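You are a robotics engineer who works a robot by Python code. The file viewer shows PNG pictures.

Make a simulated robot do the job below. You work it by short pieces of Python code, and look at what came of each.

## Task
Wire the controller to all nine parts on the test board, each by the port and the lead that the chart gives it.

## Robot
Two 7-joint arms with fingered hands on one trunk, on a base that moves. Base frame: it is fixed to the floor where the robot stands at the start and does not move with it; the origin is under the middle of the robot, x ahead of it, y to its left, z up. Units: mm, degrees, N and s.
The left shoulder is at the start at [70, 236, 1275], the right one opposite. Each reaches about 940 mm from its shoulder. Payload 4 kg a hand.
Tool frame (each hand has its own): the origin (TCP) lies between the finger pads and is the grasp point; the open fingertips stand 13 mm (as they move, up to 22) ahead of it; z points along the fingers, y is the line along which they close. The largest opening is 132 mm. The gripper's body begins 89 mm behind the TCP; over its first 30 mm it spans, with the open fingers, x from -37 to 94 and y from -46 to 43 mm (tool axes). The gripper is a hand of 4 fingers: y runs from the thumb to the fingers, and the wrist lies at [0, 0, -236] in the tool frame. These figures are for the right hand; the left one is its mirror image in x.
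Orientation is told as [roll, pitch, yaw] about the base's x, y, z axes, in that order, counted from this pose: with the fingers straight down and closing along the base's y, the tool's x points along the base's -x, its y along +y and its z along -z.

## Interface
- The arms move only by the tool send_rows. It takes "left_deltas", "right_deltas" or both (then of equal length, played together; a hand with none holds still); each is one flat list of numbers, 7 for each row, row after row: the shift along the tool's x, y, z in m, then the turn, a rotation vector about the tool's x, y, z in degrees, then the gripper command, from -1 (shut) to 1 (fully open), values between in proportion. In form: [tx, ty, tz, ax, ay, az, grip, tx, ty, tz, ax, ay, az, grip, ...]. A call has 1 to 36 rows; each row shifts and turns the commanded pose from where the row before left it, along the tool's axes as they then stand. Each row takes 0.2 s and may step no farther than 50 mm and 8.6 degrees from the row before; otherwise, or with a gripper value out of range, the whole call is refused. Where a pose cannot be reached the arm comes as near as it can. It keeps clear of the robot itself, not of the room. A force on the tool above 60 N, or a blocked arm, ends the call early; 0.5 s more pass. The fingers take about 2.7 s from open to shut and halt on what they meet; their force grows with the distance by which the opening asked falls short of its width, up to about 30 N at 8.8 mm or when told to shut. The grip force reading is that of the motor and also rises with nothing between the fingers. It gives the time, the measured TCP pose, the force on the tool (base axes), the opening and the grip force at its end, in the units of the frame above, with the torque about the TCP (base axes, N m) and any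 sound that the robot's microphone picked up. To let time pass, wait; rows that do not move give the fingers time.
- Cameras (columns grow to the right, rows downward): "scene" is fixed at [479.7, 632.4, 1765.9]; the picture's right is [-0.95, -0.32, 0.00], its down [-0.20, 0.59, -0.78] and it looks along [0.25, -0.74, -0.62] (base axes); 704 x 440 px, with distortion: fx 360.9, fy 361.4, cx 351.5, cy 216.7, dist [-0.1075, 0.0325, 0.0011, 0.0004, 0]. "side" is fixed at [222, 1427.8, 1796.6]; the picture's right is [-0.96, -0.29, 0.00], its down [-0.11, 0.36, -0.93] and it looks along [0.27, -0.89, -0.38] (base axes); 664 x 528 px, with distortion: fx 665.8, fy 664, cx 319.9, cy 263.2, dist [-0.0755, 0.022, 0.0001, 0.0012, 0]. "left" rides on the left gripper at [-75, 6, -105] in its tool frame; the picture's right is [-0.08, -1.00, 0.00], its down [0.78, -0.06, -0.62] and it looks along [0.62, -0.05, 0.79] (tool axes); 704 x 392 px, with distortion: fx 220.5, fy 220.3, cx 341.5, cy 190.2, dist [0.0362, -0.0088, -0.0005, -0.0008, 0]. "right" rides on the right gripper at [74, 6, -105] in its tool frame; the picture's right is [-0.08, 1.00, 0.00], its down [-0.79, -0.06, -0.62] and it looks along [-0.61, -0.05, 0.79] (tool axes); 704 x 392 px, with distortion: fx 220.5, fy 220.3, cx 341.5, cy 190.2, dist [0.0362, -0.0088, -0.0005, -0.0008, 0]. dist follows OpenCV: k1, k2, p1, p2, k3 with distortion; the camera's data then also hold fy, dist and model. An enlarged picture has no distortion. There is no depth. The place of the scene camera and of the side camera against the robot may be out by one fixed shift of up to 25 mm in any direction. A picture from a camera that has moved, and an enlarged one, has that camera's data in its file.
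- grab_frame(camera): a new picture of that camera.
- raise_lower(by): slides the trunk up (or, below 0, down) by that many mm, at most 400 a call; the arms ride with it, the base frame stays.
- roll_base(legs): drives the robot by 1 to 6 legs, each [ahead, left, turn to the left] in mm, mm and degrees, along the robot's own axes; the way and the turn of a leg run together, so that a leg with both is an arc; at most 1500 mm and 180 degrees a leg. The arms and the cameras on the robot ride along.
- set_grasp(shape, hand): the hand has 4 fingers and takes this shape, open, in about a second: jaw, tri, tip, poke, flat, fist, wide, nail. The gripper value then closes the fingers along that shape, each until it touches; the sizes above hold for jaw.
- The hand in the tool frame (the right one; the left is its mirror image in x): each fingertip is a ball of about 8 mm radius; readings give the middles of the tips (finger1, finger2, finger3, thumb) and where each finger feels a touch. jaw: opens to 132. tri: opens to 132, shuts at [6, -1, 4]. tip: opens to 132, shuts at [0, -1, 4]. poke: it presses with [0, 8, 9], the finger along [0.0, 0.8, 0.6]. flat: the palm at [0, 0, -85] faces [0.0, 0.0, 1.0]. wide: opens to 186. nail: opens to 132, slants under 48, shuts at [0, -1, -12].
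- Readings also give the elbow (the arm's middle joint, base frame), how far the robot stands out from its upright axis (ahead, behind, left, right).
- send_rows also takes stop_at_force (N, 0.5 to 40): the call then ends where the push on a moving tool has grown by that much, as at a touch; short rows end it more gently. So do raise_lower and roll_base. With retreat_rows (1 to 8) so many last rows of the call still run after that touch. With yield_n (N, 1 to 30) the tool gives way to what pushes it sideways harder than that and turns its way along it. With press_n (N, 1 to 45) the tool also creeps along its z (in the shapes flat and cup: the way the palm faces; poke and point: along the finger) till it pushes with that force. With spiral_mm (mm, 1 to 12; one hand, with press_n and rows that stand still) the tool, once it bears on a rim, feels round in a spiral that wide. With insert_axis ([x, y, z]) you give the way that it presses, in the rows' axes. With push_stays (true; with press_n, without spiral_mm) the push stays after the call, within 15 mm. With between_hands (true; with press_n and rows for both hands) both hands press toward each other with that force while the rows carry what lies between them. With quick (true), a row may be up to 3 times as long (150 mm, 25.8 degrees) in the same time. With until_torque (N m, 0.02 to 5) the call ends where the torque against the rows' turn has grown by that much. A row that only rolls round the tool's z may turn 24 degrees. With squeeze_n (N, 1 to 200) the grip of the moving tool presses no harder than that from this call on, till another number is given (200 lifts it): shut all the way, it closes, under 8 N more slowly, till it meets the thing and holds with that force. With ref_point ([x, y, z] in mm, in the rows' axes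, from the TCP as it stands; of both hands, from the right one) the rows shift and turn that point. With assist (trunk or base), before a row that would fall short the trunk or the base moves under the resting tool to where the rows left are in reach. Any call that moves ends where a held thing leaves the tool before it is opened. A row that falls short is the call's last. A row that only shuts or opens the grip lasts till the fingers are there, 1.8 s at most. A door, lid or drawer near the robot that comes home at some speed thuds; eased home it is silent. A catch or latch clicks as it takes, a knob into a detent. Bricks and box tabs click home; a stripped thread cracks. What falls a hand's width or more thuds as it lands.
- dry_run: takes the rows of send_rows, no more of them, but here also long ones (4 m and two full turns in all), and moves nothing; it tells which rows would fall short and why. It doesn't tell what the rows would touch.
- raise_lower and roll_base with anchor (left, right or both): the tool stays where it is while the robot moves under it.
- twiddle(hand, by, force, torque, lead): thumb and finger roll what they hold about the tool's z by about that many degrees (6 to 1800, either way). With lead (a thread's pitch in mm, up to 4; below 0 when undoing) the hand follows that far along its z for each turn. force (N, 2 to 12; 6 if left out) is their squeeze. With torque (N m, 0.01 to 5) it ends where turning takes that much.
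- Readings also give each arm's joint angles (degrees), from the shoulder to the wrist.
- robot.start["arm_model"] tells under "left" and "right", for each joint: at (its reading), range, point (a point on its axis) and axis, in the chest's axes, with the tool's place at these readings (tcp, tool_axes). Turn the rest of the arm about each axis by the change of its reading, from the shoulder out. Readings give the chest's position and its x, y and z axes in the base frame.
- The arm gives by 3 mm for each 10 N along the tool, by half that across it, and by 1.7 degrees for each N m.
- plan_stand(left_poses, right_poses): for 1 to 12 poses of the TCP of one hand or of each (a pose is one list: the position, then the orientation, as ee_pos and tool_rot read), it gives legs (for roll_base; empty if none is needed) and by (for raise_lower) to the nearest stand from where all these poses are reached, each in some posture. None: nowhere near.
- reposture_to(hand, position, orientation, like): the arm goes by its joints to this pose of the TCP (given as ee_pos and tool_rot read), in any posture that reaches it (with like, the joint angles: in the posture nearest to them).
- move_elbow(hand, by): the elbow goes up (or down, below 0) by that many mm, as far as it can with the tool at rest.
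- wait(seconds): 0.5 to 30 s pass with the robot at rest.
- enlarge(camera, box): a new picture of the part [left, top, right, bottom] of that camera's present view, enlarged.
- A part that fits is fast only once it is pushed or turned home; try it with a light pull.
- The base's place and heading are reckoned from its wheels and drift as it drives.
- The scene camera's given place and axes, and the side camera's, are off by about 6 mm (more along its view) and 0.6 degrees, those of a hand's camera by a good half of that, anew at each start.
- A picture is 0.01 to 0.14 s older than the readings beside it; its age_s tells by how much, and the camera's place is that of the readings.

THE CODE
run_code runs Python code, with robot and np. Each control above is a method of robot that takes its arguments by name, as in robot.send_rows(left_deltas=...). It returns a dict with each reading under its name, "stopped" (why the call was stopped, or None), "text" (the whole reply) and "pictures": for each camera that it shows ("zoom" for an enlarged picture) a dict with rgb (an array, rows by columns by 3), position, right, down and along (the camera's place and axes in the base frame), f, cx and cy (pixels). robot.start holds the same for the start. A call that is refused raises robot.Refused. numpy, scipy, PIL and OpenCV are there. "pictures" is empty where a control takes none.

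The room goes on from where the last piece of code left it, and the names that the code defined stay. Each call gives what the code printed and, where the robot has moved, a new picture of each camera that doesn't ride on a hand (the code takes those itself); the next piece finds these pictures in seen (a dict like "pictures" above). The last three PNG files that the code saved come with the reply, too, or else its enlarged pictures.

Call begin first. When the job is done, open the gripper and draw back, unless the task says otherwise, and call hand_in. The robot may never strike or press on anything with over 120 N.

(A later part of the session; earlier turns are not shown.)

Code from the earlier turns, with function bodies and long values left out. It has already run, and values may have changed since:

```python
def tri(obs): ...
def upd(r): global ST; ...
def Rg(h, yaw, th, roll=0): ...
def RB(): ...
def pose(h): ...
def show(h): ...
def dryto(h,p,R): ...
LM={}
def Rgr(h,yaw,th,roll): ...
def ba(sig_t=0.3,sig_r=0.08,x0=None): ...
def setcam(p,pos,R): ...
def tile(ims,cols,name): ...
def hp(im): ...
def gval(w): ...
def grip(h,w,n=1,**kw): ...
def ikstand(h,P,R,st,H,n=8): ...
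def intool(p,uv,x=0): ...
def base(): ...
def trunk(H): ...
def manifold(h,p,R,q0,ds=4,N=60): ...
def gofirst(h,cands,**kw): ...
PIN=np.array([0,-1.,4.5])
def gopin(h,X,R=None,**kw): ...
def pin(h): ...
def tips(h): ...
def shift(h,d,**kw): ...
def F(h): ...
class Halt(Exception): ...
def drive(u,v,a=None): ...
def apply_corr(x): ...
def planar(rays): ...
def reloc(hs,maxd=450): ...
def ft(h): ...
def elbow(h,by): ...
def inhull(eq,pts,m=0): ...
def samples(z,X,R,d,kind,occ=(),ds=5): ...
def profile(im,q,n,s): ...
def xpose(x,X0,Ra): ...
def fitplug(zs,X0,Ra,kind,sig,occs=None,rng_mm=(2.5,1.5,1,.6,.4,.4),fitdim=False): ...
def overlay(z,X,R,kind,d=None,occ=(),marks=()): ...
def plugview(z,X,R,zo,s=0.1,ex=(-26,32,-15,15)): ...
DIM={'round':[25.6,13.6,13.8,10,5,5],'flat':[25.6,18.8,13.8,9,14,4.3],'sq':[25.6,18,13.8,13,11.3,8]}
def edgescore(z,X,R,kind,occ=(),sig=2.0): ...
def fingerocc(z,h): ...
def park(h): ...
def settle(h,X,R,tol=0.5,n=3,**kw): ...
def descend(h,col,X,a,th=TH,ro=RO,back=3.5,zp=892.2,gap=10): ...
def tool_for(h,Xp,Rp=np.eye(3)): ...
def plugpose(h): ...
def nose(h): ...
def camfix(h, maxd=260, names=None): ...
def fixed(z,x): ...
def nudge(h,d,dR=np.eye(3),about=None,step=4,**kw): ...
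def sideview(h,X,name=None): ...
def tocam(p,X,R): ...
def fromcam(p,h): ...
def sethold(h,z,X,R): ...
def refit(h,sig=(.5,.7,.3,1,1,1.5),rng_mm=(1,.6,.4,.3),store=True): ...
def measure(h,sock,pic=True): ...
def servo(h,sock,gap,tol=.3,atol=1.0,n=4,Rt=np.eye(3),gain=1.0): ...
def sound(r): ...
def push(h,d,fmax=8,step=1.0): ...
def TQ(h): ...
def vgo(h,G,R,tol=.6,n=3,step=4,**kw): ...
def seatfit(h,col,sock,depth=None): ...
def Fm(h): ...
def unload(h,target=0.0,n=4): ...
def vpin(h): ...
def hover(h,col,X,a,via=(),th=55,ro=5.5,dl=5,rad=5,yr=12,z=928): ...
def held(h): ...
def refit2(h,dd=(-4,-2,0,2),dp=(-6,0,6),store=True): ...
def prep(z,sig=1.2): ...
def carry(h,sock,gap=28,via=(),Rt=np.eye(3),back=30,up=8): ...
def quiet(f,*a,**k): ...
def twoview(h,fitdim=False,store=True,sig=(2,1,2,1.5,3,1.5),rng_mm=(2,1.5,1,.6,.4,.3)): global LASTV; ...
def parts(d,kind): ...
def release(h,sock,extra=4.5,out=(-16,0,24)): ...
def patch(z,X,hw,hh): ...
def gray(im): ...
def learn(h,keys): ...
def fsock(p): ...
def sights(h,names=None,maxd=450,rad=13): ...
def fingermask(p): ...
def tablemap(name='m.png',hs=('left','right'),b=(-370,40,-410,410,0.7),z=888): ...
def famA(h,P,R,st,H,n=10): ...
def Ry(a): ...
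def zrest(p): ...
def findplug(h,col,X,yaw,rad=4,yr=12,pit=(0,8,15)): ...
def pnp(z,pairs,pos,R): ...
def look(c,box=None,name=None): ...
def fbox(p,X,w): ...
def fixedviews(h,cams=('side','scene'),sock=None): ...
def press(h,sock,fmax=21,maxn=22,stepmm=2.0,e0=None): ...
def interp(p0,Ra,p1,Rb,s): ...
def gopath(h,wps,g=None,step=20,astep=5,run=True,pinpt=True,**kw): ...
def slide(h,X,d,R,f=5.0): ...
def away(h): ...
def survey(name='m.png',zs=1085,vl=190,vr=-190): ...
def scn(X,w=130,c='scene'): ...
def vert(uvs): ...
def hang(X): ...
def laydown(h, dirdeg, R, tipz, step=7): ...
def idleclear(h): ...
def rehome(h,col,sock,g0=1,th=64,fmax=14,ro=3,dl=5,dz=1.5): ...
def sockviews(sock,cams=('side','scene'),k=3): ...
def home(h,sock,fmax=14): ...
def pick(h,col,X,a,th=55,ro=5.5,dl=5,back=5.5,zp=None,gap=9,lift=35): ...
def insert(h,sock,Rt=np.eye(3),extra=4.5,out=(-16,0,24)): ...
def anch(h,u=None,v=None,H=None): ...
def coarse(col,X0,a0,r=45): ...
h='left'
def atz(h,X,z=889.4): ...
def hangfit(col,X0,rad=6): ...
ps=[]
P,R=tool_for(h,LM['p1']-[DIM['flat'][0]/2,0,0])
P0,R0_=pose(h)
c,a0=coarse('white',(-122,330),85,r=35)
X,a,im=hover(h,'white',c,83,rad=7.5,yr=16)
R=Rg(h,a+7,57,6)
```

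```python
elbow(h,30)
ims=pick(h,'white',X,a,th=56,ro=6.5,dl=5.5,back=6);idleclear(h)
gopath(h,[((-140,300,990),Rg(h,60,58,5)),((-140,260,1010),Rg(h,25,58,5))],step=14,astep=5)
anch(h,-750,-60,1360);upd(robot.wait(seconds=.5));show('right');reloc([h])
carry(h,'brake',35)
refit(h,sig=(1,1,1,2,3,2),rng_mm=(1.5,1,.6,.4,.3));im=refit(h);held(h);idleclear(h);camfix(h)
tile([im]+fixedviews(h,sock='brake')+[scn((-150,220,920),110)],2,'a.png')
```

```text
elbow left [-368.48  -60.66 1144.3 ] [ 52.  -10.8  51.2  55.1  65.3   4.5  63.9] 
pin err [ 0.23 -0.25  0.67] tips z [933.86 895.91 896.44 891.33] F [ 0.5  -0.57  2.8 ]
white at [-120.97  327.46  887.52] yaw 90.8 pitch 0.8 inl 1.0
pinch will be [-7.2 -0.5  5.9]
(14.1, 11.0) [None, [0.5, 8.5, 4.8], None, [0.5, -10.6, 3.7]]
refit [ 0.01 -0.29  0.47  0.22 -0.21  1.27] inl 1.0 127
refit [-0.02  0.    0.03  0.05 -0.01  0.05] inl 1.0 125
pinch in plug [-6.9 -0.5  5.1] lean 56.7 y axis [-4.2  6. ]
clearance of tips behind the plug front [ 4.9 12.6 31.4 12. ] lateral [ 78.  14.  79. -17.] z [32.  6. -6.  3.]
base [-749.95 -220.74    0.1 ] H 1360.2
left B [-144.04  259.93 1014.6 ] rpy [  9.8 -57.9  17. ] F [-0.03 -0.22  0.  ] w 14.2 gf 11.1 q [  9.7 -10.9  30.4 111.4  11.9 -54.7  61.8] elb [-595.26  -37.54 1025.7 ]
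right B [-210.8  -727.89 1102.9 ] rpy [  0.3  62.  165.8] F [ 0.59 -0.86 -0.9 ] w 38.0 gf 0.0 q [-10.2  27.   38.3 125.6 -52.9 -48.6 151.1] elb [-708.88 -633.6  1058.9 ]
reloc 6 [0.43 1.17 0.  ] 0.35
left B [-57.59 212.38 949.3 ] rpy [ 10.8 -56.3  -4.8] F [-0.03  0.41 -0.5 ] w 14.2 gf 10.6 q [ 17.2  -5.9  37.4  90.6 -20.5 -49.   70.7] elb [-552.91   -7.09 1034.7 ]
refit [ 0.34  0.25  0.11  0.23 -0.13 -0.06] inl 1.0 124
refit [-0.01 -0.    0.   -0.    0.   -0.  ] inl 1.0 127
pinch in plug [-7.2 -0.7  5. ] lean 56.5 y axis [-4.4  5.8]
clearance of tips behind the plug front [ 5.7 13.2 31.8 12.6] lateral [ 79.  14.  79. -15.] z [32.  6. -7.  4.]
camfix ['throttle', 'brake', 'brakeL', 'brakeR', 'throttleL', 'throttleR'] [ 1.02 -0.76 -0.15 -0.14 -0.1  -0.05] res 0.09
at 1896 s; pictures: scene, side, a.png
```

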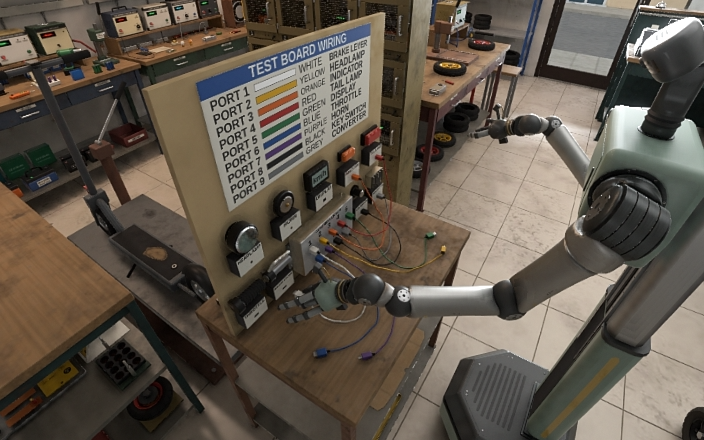

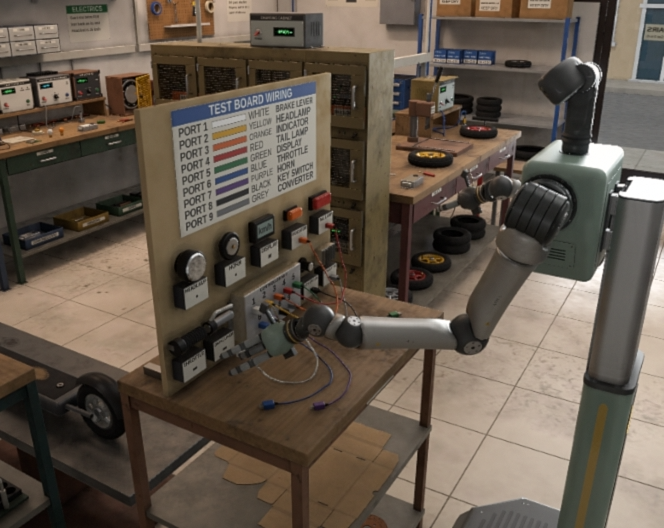

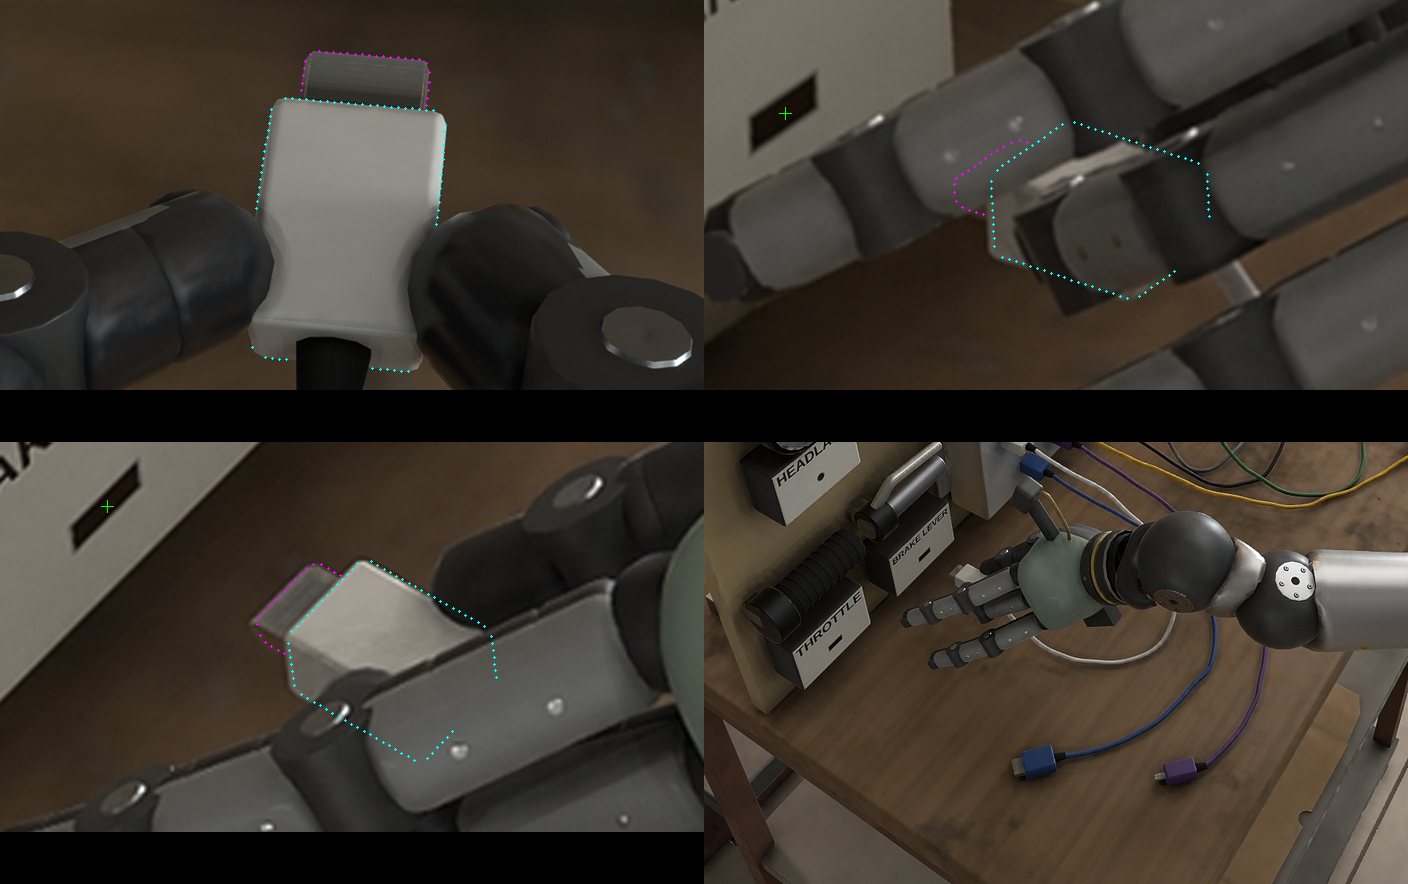

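```python
insert(h,'brake')
```

```text
tip [-34.85  -1.21  -0.05] rpy [ 0.  -0.3 -0.3] F [-0.   0.4 -0.5] fix [ 1.  -0.8 -0.2] 6
 tip [-10.74  -1.57  -0.76] rpy [ 0.1 -0.3 -0.2] F [ 0.2 -0.4 -0.7] fix [-0.  -0.3  0.2] 6
 tip [-12.08  -0.2    0.28] rpy [ 0.1 -0.4 -0.2] F [-0.3 -0.3  0.9] fix [ 1.8 -0.7 -0. ] 6
 tip [-12.07  -0.2    0.28] rpy [ 0.1 -0.4 -0.2] F [-0.3 -0.3  0.9] fix [ 1.8 -0.7 -0. ] 6
 tip [-5.53  0.35 -0.41] rpy [ 0.1 -0.2 -0.2] F [ 0.6 -0.3  0.4] fix [ 1.6 -0.7  0.1] 5
 tip [-3.37  0.16  0.01] rpy [ 0.1 -0.4 -0.2] F [-0.2  0.8  0. ] fix [-0.1 -0.2 -0. ] 5
 0 d -1.0/9 v 0.1 z -0.3 F [0.7 0.1 0. ] Tz 0.04  
 1 d 0.2/9 v -0.4 z 0.2 F [ 0.2 -0.2  0.4] Tz 0.01  
 2 d 1.5/9 v -0.0 z 0.7 F [-2.4 -0.1  0.6] Tz 0.0  
 3 d 2.8/9 v -0.2 z -0.0 F [-2.9 -0.4  0.5] Tz -0.01  
 4 d 4.4/9 v 0.2 z -0.3 F [-6.1 -1.5  1.4] Tz -0.03  
 5 d 5.0/9 v 0.1 z -0.3 F [-8.8 -1.8  0.8] Tz -0.05  
 6 d 6.1/9 v 0.2 z -0.8 F [-12.3  -1.8   2.1] Tz -0.03  
 7 d 10.0/9 v 0.0 z -0.4 F [-8.4 -0.9  2. ] Tz -0.04 ['heard: snap'] 
 pull [4.7 1.  0.7] depth 8.7
  home d 10.5 [-10.8  -1.    1. ]  
  home d 10.8 [-15.4  -0.7   1.3]  
 open (22.4, 0.0) [-0.5  0.4  0.3]
 gap white brake -0.1
SNAP True
at 1932 s; pictures: scene, side, a.png
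```

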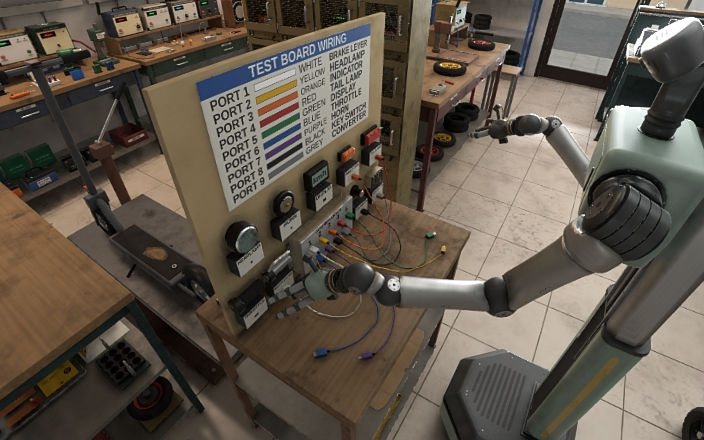

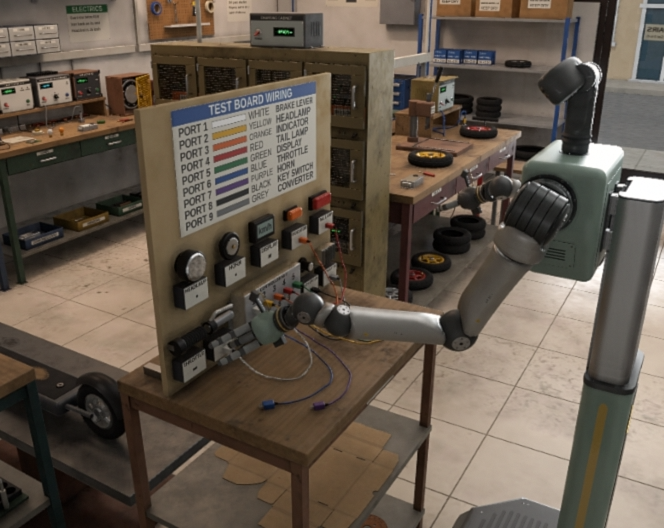

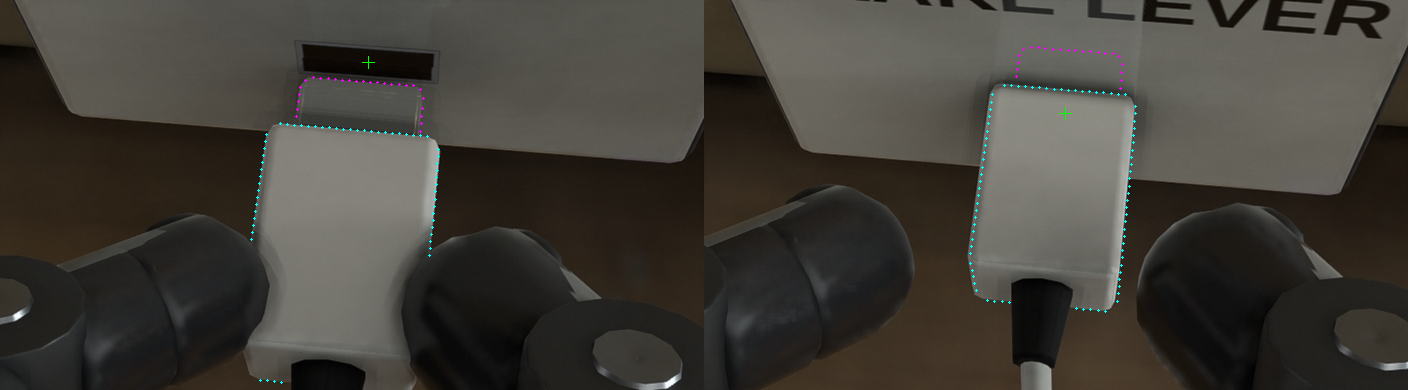

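```python
away(h);grip(h,36,1)
gopath(h,[((-130,400,1080),Rg(h,10,62,3))],step=30,astep=6)
c,a0=coarse('blue',(-187,296),60,r=35)
X,a,im=hover(h,'blue',c,55,via=[((-190,300,1000),Rg(h,45,56,5))],th=52,ro=5,dl=3,rad=7.5,yr=20);show(h)
R=Rg(h,a+3,52,5);print(dryto(h,np.array([X[0],X[1]-5,890])-R@PIN,R))
tile([im,scn((-150,280,900),90)],1,'a.png')
```

```text
coarse blue [-185.3  302.8] 33.9 383.31
blue at [-183.09  298.05  889.81] yaw 48.6 pitch -0.6 inl 1.0
left B [-188.43  299.59  930.5 ] rpy [  7.8 -51.5  51.5] F [-0.48 -0.15  0.2 ] w 36.1 gf 0.1 q [ 10.6   9.6  -1.5  91.8  69.2 -51.9  74.1] elb [-588.11   67.72 1029.6 ]
every row is in reach
at 1940 s; pictures: scene, side, a.png
```

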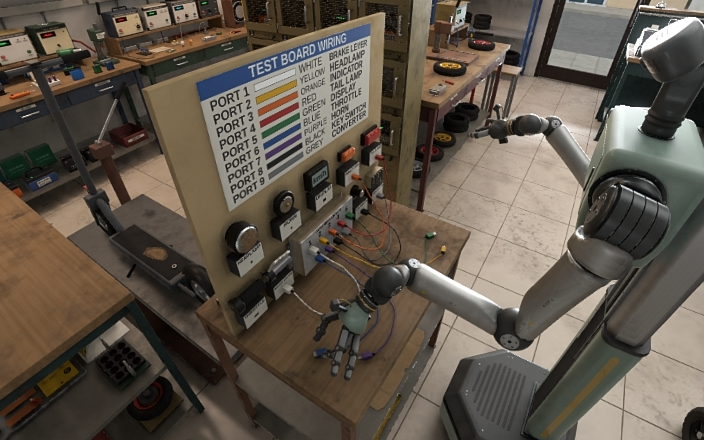

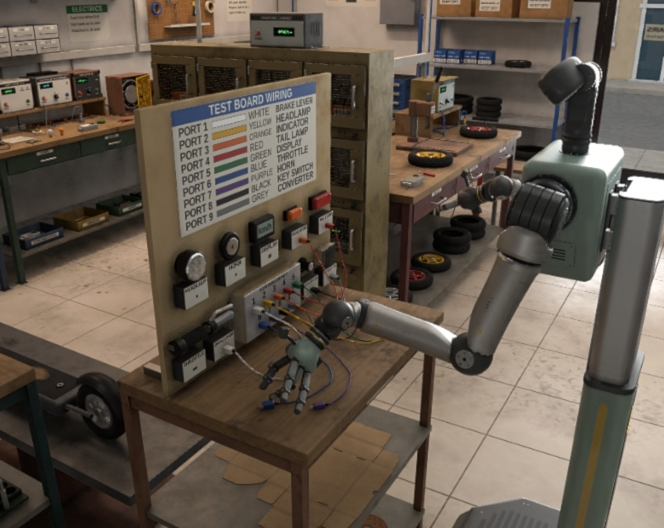

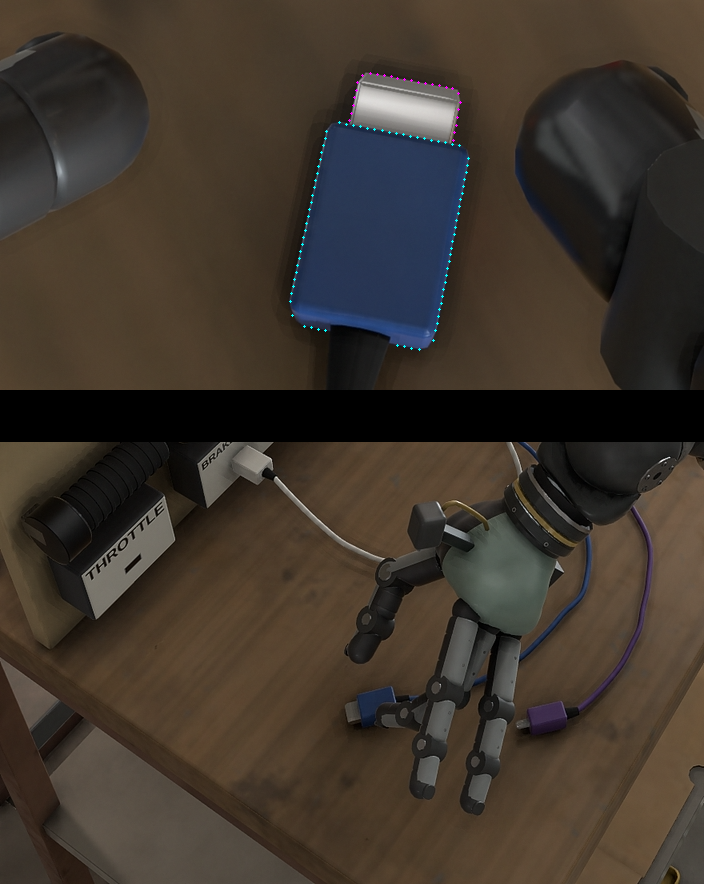

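```python
ims=pick(h,'blue',X,a,th=53,ro=5,dl=3,back=5)
carry(h,'throttle',35,via=[((-160,315,975),Rg(h,25,55,5))])
refit(h,sig=(1,1,1,2,3,2),rng_mm=(1.5,1,.6,.4,.3));im=refit(h);held(h);idleclear(h);camfix(h)
tile([im]+fixedviews(h,sock='throttle')+[scn((-150,220,920),110)],2,'a.png')
```

```text
pin err [-1.31  0.8   0.63] tips z [928.55 895.28 894.15 892.44] F [ 0.49 -1.21  1.  ]
blue at [-183.28  297.41  887.65] yaw 48.7 pitch -0.5 inl 1.0
pinch will be [-4.6  1.8  6. ]
STOPPED stopped in row 1 (left hand): the force on the tool changed by as much as was asked; the commanded pose now lies on the row's line, as far along as the tool got
blue at [-183.29  297.47  887.69] yaw 48.7 pitch -0.5 inl 1.0
pinch will be [-4.6  1.6  4.7] [-0.83 -1.    2.9 ]
(13.5, 10.5) [None, [0.3, 9.8, 5.5], None, [0.1, -9.2, 3.2]]
refit [-0.79  2.15  0.3   0.25 -0.35 -0.13] inl 1.0 135
refit [-0.02  0.01  0.04  0.08 -0.07 -0.02] inl 0.99 134
pinch in plug [-4.9 -1.2  5.3] lean 52.3 y axis [-3.3  4.8]
left B [-55.31 328.3  950.9 ] rpy [  7.3 -52.3  -2.4] F [ 0.29  0.09 -0.9 ] w 13.5 gf 10.8 q [ 21.1  16.3  35.9  74.  -37.8 -45.7  92.5] elb [-541.53  127.53 1063.2 ]
refit [ 0.35 -0.05  0.13  1.14 -0.4   0.67] inl 1.0 133
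refit [-0.01 -0.   -0.    0.08  0.01 -0.  ] inl 0.99 137
pinch in plug [-5.2 -1.   5.2] lean 51.9 y axis [-2.7  3.7]
clearance of tips behind the plug front [ 6.2 11.4 29.4 10.5] lateral [ 87.  16.  79. -15.] z [32.  6. -8.  4.]
camfix ['throttle', 'brakeL', 'brakeR', 'throttleL', 'throttleR'] [ 1.85 -1.34 -0.25 -0.04 -0.11 -0.1 ] res 0.08
at 1954 s; pictures: scene, side, a.png
```

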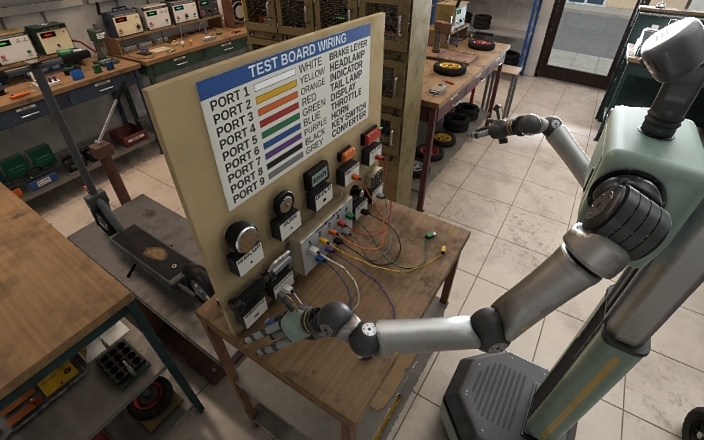

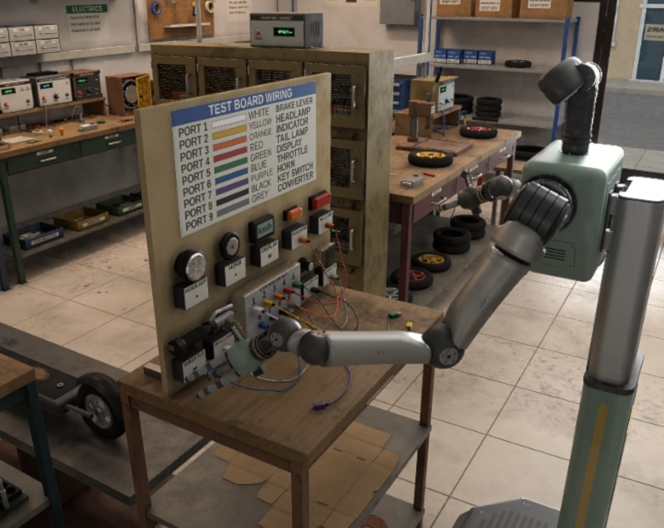

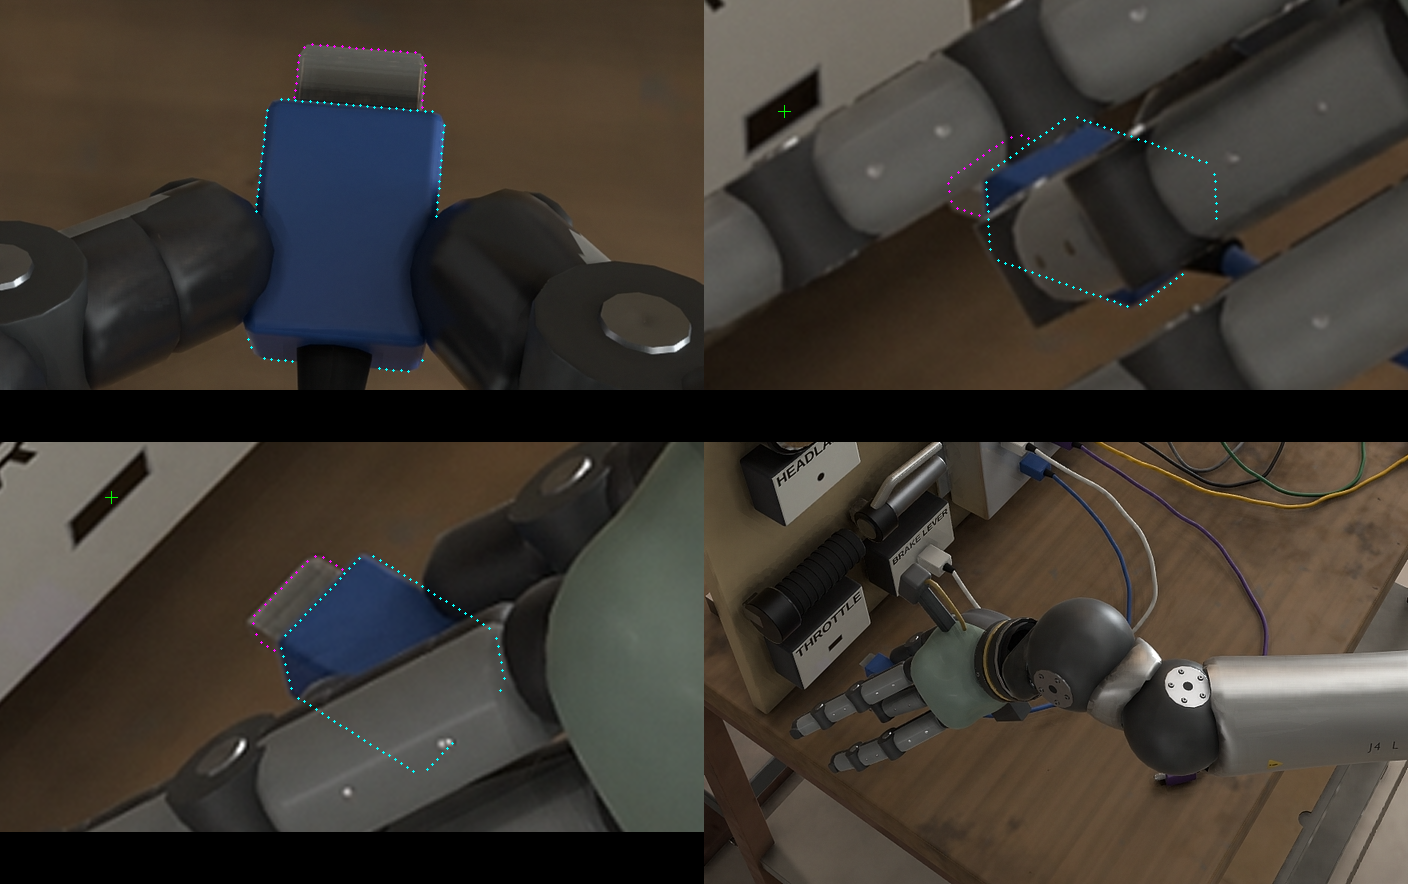

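```python
insert(h,'throttle')
```

```text
tip [-33.53  -1.43   0.59] rpy [ 0.8 -0.7  0.5] F [ 0.3  0.1 -0.9] fix [ 1.8 -1.3 -0.3] 5
 tip [-12.     0.85  -0.16] rpy [ 0.2  0.3 -0. ] F [ 0.4 -0.2  0.5] fix [ 1.9 -1.  -1. ] 5
 tip [-12.     0.85  -0.16] rpy [ 0.2  0.3 -0. ] F [ 0.4 -0.2  0.5] fix [ 1.9 -1.  -1. ] 5
 tip [-5.16 -0.23  0.34] rpy [0.2 0.2 0. ] F [ 0.6 -0.1 -0.1] fix [ 0. -1. -0.] 5
 tip [-3.5  -0.17 -0.05] rpy [ 0.2  0.2 -0. ] F [-0.1 -0.9  0. ] fix [ 1.1 -1.1 -0.2] 5
 0 d -2.0/9 v -0.5 z -0.4 F [ 0.2  0.7 -0.2] Tz 0.0  
 1 d -0.1/9 v 0.1 z 0.2 F [-1.  -0.7 -0.3] Tz -0.02  
 2 d 0.9/9 v 0.2 z 0.2 F [-2.1 -0.3  0.4] Tz -0.01  
 3 d 2.8/9 v -0.1 z 0.1 F [-2.4 -0.4  0. ] Tz -0.02  
 4 d 4.2/9 v -0.1 z 0.2 F [-6.1 -1.2  1.3] Tz -0.01  
 5 d 4.8/9 v -0.1 z -0.2 F [-8.4 -1.6  1.9] Tz 0.0  
 6 d 5.7/9 v -0.1 z -0.5 F [-10.8  -1.6   1.7] Tz 0.0  
 7 d 5.9/9 v 0.3 z 0.5 F [-10.1  -2.    1.4] Tz -0.01  
 8 d 10.2/9 v -0.1 z -0.6 F [-10.7  -1.6   1.8] Tz -0.04 ['heard: snap'] 
 pull [ 4.3 -0.6 -0.6] depth 8.5
  home d 7.3 [-10.1  -0.2   0.1]  
  home d 10.5 [-14.1  -1.5   1.1]  
 open (21.3, 0.0) [-0.9  0.5  0. ]
 gap blue throttle 0.2
SNAP True
at 1994 s; pictures: scene, side, a.png
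```

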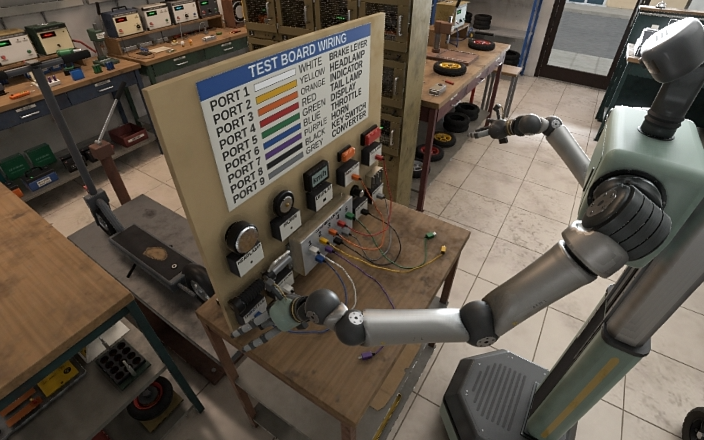

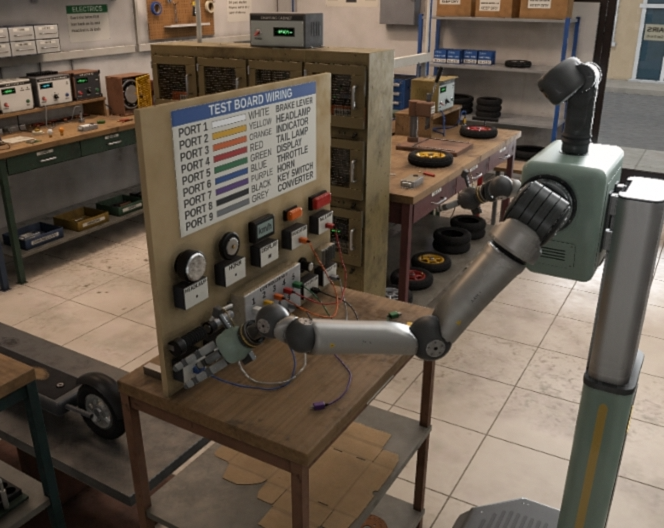

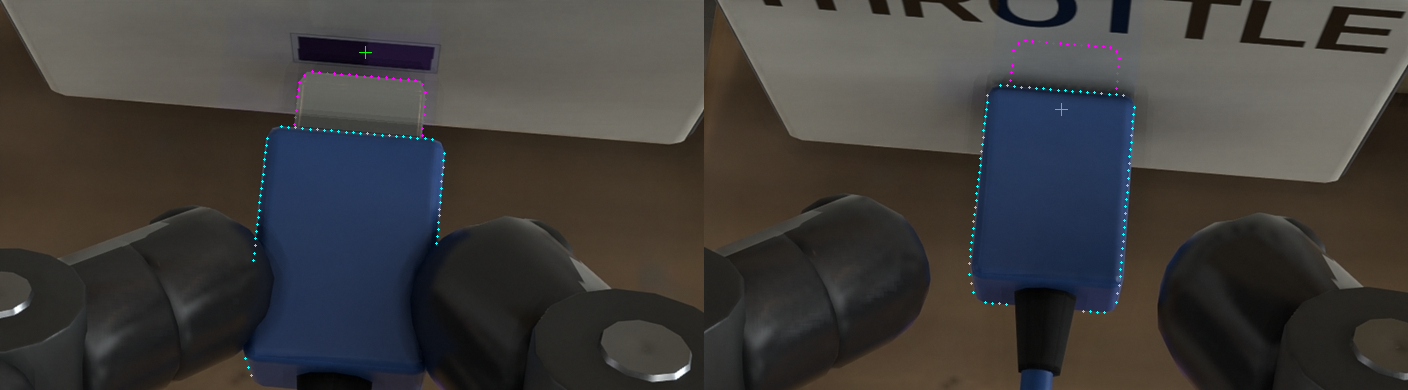

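```python
away(h);grip(h,36,1)
gopath(h,[((-190,130,1110),Rg(h,0,62,0))],step=30,astep=6)
gopath('right',[((-210,-800,1130),Rg('right',-25,62))],step=35,astep=7)
drive(-755,-25,0);upd(robot.wait(seconds=.5));show(h);show('right');reloc([h]);print(base())
c,a0=coarse('yellow',(-310,-225),-80,r=40)
X,a,im=hover(h,'yellow',c,-78,via=[((-240,50,1080),Rg(h,-35,62,2)),((-300,-170,1020),Rg(h,-70,56,5))],th=55,ro=5.5,dl=3,rad=7.5,yr=20)
show(h);tile([im,scn((-270,-230,900),70)],1,'a.png')
```

```text
base [-754.3   -31.36    0.1 ]
left B [-199.73  324.84 1112.6 ] rpy [  0.6 -62.2  -0.5] F [ 0.25  0.19 -0.3 ] w 33.0 gf 0.0 q [  0.8  12.7  32.5 132.9 -71.6 -54.1 151. ] elb [-653.44  298.61 1023.4 ]
right B [-220.89 -607.82 1132.7 ] rpy [ -0.1  62.2 155. ] F [0.7  0.75 0.2 ] w 38.0 gf 0.1 q [ -5.9  31.2  42.2 121.5 -55.  -54.6 156.5] elb [-692.57 -462.25 1073.6 ]
reloc 6 [-0.18  0.07  0.14] 0.16
[-754.37  -33.28    0.24]
coarse yellow [-302.5 -240.3] -75.9 386.82
yellow at [-303.5  -239.32  890.34] yaw -74.6 pitch 6.3 inl 0.89
left B [-300.28 -236.2   932.3 ] rpy [  9.3  -54.8  -82.46] F [-0.28  0.22  0.2 ] w 35.6 gf 0.0 q [  7.9  -1.4 -32.7  96.7 -47.9 -42.9  98.7] elb [-613.99  176.   1019.3 ]
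at 2008 s; pictures: scene, side, a.png
```

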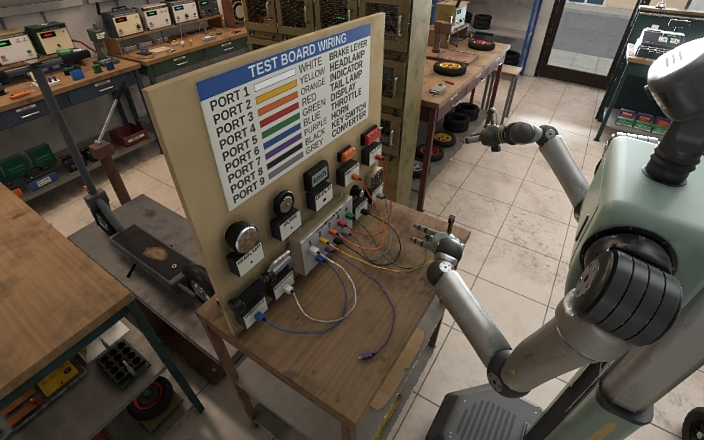

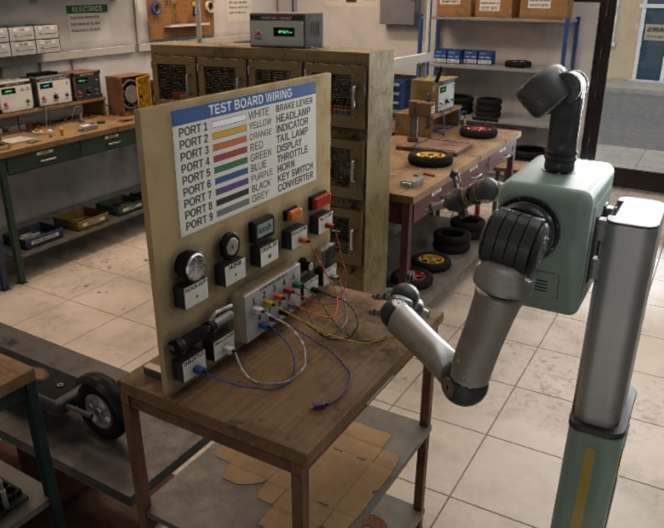

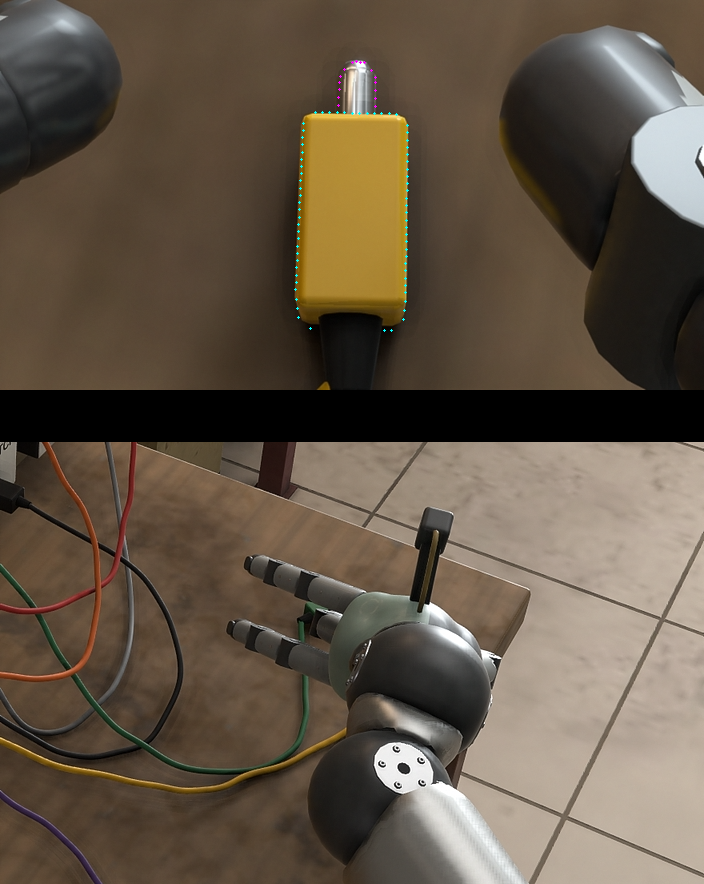

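```python
ims=pick(h,'yellow',X,a,th=55,ro=5.5,dl=3,back=5,zp=892.4)
gopath(h,[((-280,-150,1020),Rg(h,-55,60,3))],step=14,astep=5)
trunk(1460)
carry(h,'headlamp',35,via=[((-220,50,1160),Rg(h,-15,62,2)),((-150,280,1160),Rg(h,3,58,3))])
refit(h,sig=(1,1,1,2,3,2),rng_mm=(1.5,1,.6,.4,.3));im=refit(h);held(h);idleclear(h);camfix(h)
tile([im]+fixedviews(h,sock='headlamp')+[scn((-100,150,990),130)],2,'a.png')
```

```text
pin err [-0.33 -0.23 -0.07] tips z [930.65 894.4  892.44 890.91] F [ 0.06 -0.51  1.4 ]
yellow at [-304.11 -240.51  887.93] yaw -74.3 pitch 3.4 inl 0.94
pinch will be [-6.1  0.5  4. ]
(10.6, 11.0) [None, [0.1, 7.3, 3.6], None, [-0.6, -6.7, 4.0]]
refit [-0.14  0.11  0.33  0.08  0.1  -1.14] inl 0.92 96
refit [-0.01  0.01  0.04 -0.05  0.07 -0.02] inl 0.92 96
pinch in plug [-6.  -1.   4.9] lean 58.6 y axis [-4.5  5.4]
left B [ -52.94  299.46 1132.8 ] rpy [ 10.2  -58.3   -4.16] F [-0.22  0.67 -0.7 ] w 10.8 gf 11.2 q [ 10.3  11.3   3.2 104.9  -6.2 -56.8  99.2] elb [-595.31  272.01 1131.1 ]
refit [ 0.04 -0.08  0.07 -0.75 -1.75  0.35] inl 0.94 95
refit [ 0.01 -0.    0.   -0.07 -0.09 -0.05] inl 0.92 95
pinch in plug [-5.9 -0.9  5. ] lean 56.8 y axis [-4.   6.3]
clearance of tips behind the plug front [ 2.5  9.9 28.2 10.1] lateral [ 76.  13.  79. -13.] z [32.  4. -7.  3.]
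camfix ['headlamp', 'horn', 'headlampL', 'headlampR', 'hornL'] [ 1.43  0.09 -0.45  0.01 -0.12 -0.07] res 0.09
at 2028 s; pictures: scene, side, a.png
```

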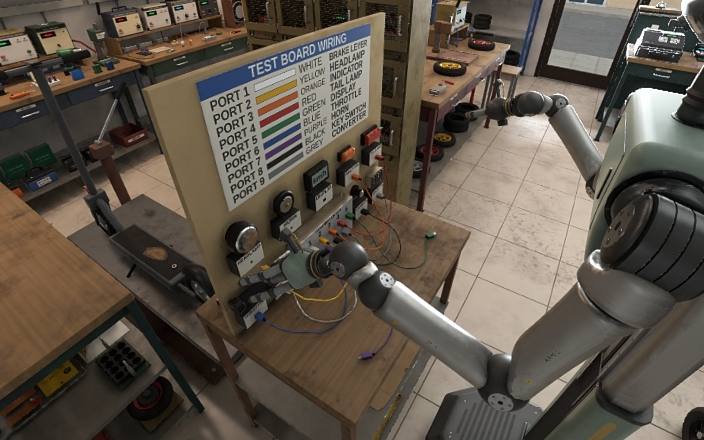

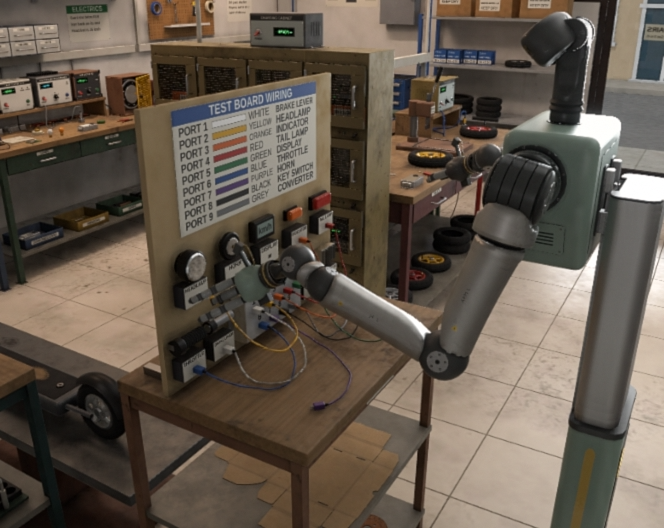

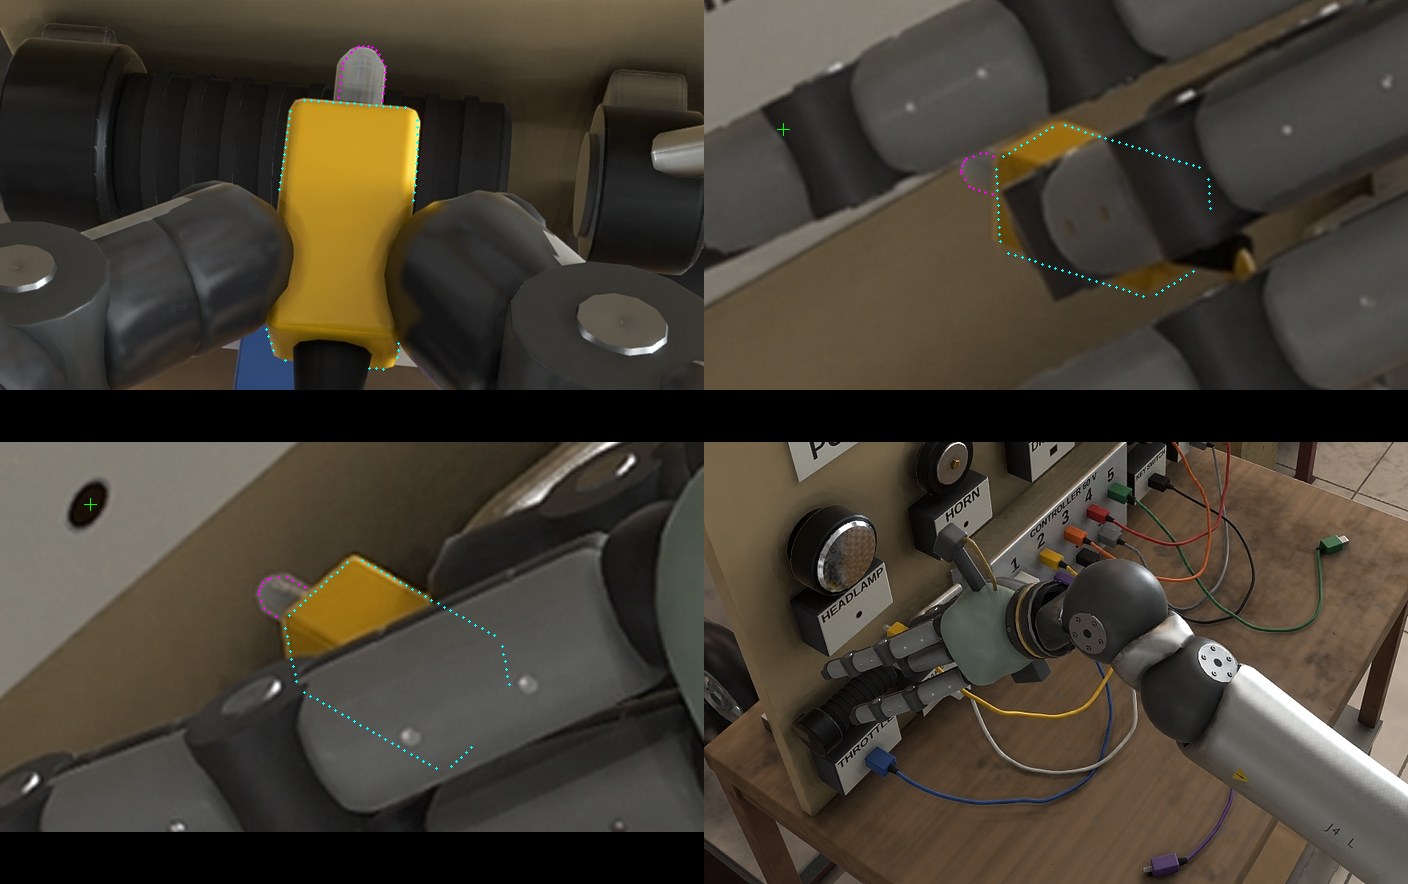

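```python
insert(h,'headlamp')
```

```text
tip [-31.38  -0.8    1.57] rpy [-0.8 -2.   0.3] F [-0.2  0.7 -0.7] fix [ 1.4  0.1 -0.5] 5
 tip [-12.91  -0.39   0.4 ] rpy [-0.1 -0.3 -0.3] F [-0.7 -0.1  0.7] fix [1.3 0.  0.4] 5
 tip [-12.91  -0.39   0.4 ] rpy [-0.1 -0.3 -0.3] F [-0.7 -0.1  0.7] fix [1.3 0.  0.4] 5
 tip [-5.05  0.56  0.12] rpy [-0.1 -0.2 -0.3] F [-0.6  0.3  0.2] fix [ 0.8  0.9 -0.1] 5
 tip [-3.85 -0.28  0.43] rpy [-0.1 -0.2 -0.3] F [-0.6 -0.2  0.4] fix [ 0.4 -0.7  0.3] 5
 tip [-3.13 -0.33 -0.42] rpy [-0.1 -0.2 -0.3] F [-0.3  0.2  0. ] fix [ 1.2 -0.1  0.3] 5
 0 d -1.4/10 v -0.4 z -0.5 F [-0.1 -1.2 -0.5] Tz 0.03  
 1 d 0.5/10 v -0.4 z -0.1 F [-0.2  1.1  0.1] Tz 0.0  
 2 d 1.8/10 v -0.1 z 0.4 F [-2.4 -1.1 -0.7] Tz -0.01  
 3 d 3.5/10 v 0.1 z -0.0 F [-2.5 -1.  -1.4] Tz 0.0  
 4 d 5.0/10 v 0.0 z 0.3 F [-5.   0.9  0. ] Tz -0.01  
 5 d 5.6/10 v 0.1 z 0.1 F [-6.9 -0.7  0.9] Tz -0.01  
 6 d 6.5/10 v 0.1 z 0.3 F [-9.5 -0.   0.7] Tz -0.02  
 7 d 10.2/10 v -0.2 z -0.3 F [-8.1 -0.   1.5] Tz -0.02 ['heard: snap'] 
 pull [ 3.4  0.4 -0.4] depth 8.6
  home d 11.0 [-10.1   0.6   1.2]  
  home d 11.6 [-12.8  -1.2  -0.1]  
  home d 11.8 [-15.8  -0.9   0.8]  
 open (17.6, 0.1) [-0.1 -0.1  0. ]
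 gap yellow headlamp 0.7
SNAP True
at 2070 s; pictures: scene, side, a.png
```

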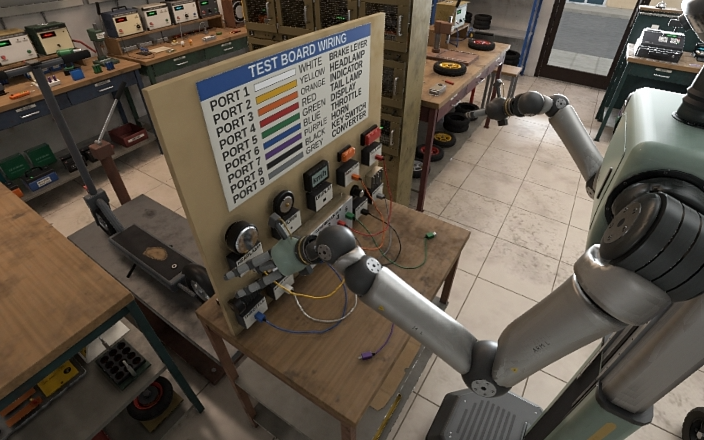

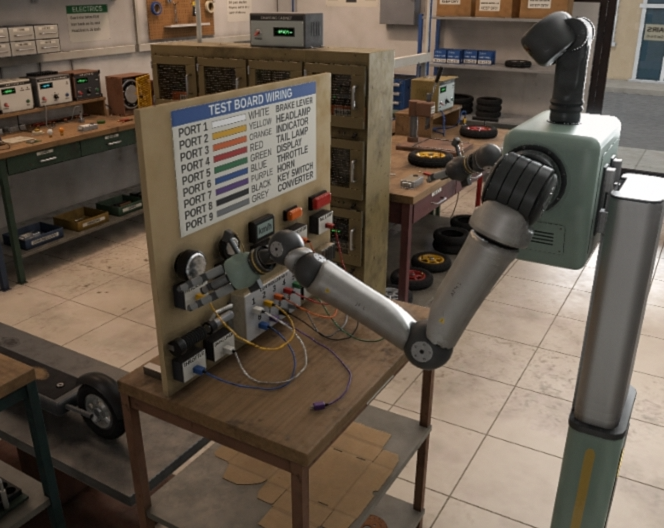

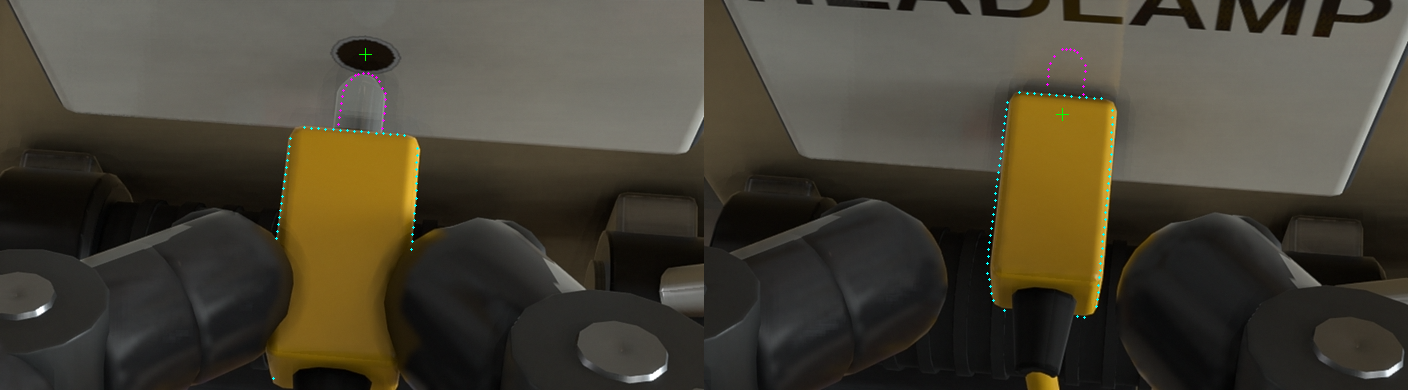

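```python
away(h);grip(h,36,1)
gopath(h,[((-170,430,1170),Rg(h,10,62,0))],step=30,astep=6)
drive(-790,-170,0);trunk(1360);upd(robot.wait(seconds=.5));show(h);show('right');reloc([h]);print(base())
c,a0=coarse('purple',(-285,240),50,r=40)
X,a,im=hover(h,'purple',c,50,via=[((-270,250,1010),Rg(h,40,56,5))],th=55,ro=5.5,dl=3,rad=7.5,yr=20)
show(h);R=Rg(h,a+3,55,5.5);print(dryto(h,np.array([X[0],X[1]-5,890])-R@PIN,R))
tile([im,scn((-270,230,900),70)],1,'a.png')
```

```text
base [-791.85 -170.02   -0.16]
left B [-205.35  292.09 1074.2 ] rpy [  0.1  -62.     9.44] F [-1.26  0.01  0.3 ] w 36.5 gf 0.2 q [  3.1   7.3  39.7 118.7 -52.6 -53.3 124.6] elb [-675.29  131.73 1020.8 ]
right B [-257.34 -744.08 1133.8 ] rpy [  0.1   62.   154.74] F [-0.31  0.32 -0.5 ] w 38.0 gf 0.0 q [ -6.3  30.9  42.  121.4 -54.  -54.4 155.6] elb [-728.92 -596.92 1075.7 ]
reloc 7 [ 1.26  0.7  -0.18] 0.48
[-791.11 -166.88   -0.33]
coarse purple [-286.8  241.6] 52.2 472.95
purple at [-284.08  238.15  890.5 ] yaw 46.5 pitch 4.6 inl 0.93
left B [-288.3   240.97  929.2 ] rpy [  9.7  -54.7   45.07] F [0.35 0.22 1.3 ] w 36.4 gf 0.0 q [ -2.3  -7.9  -4.7 108.7  73.2 -33.9  60.6] elb [-699.44   20.7  1016.5 ]
every row is in reach
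at 2082 s; pictures: scene, side, a.png
```

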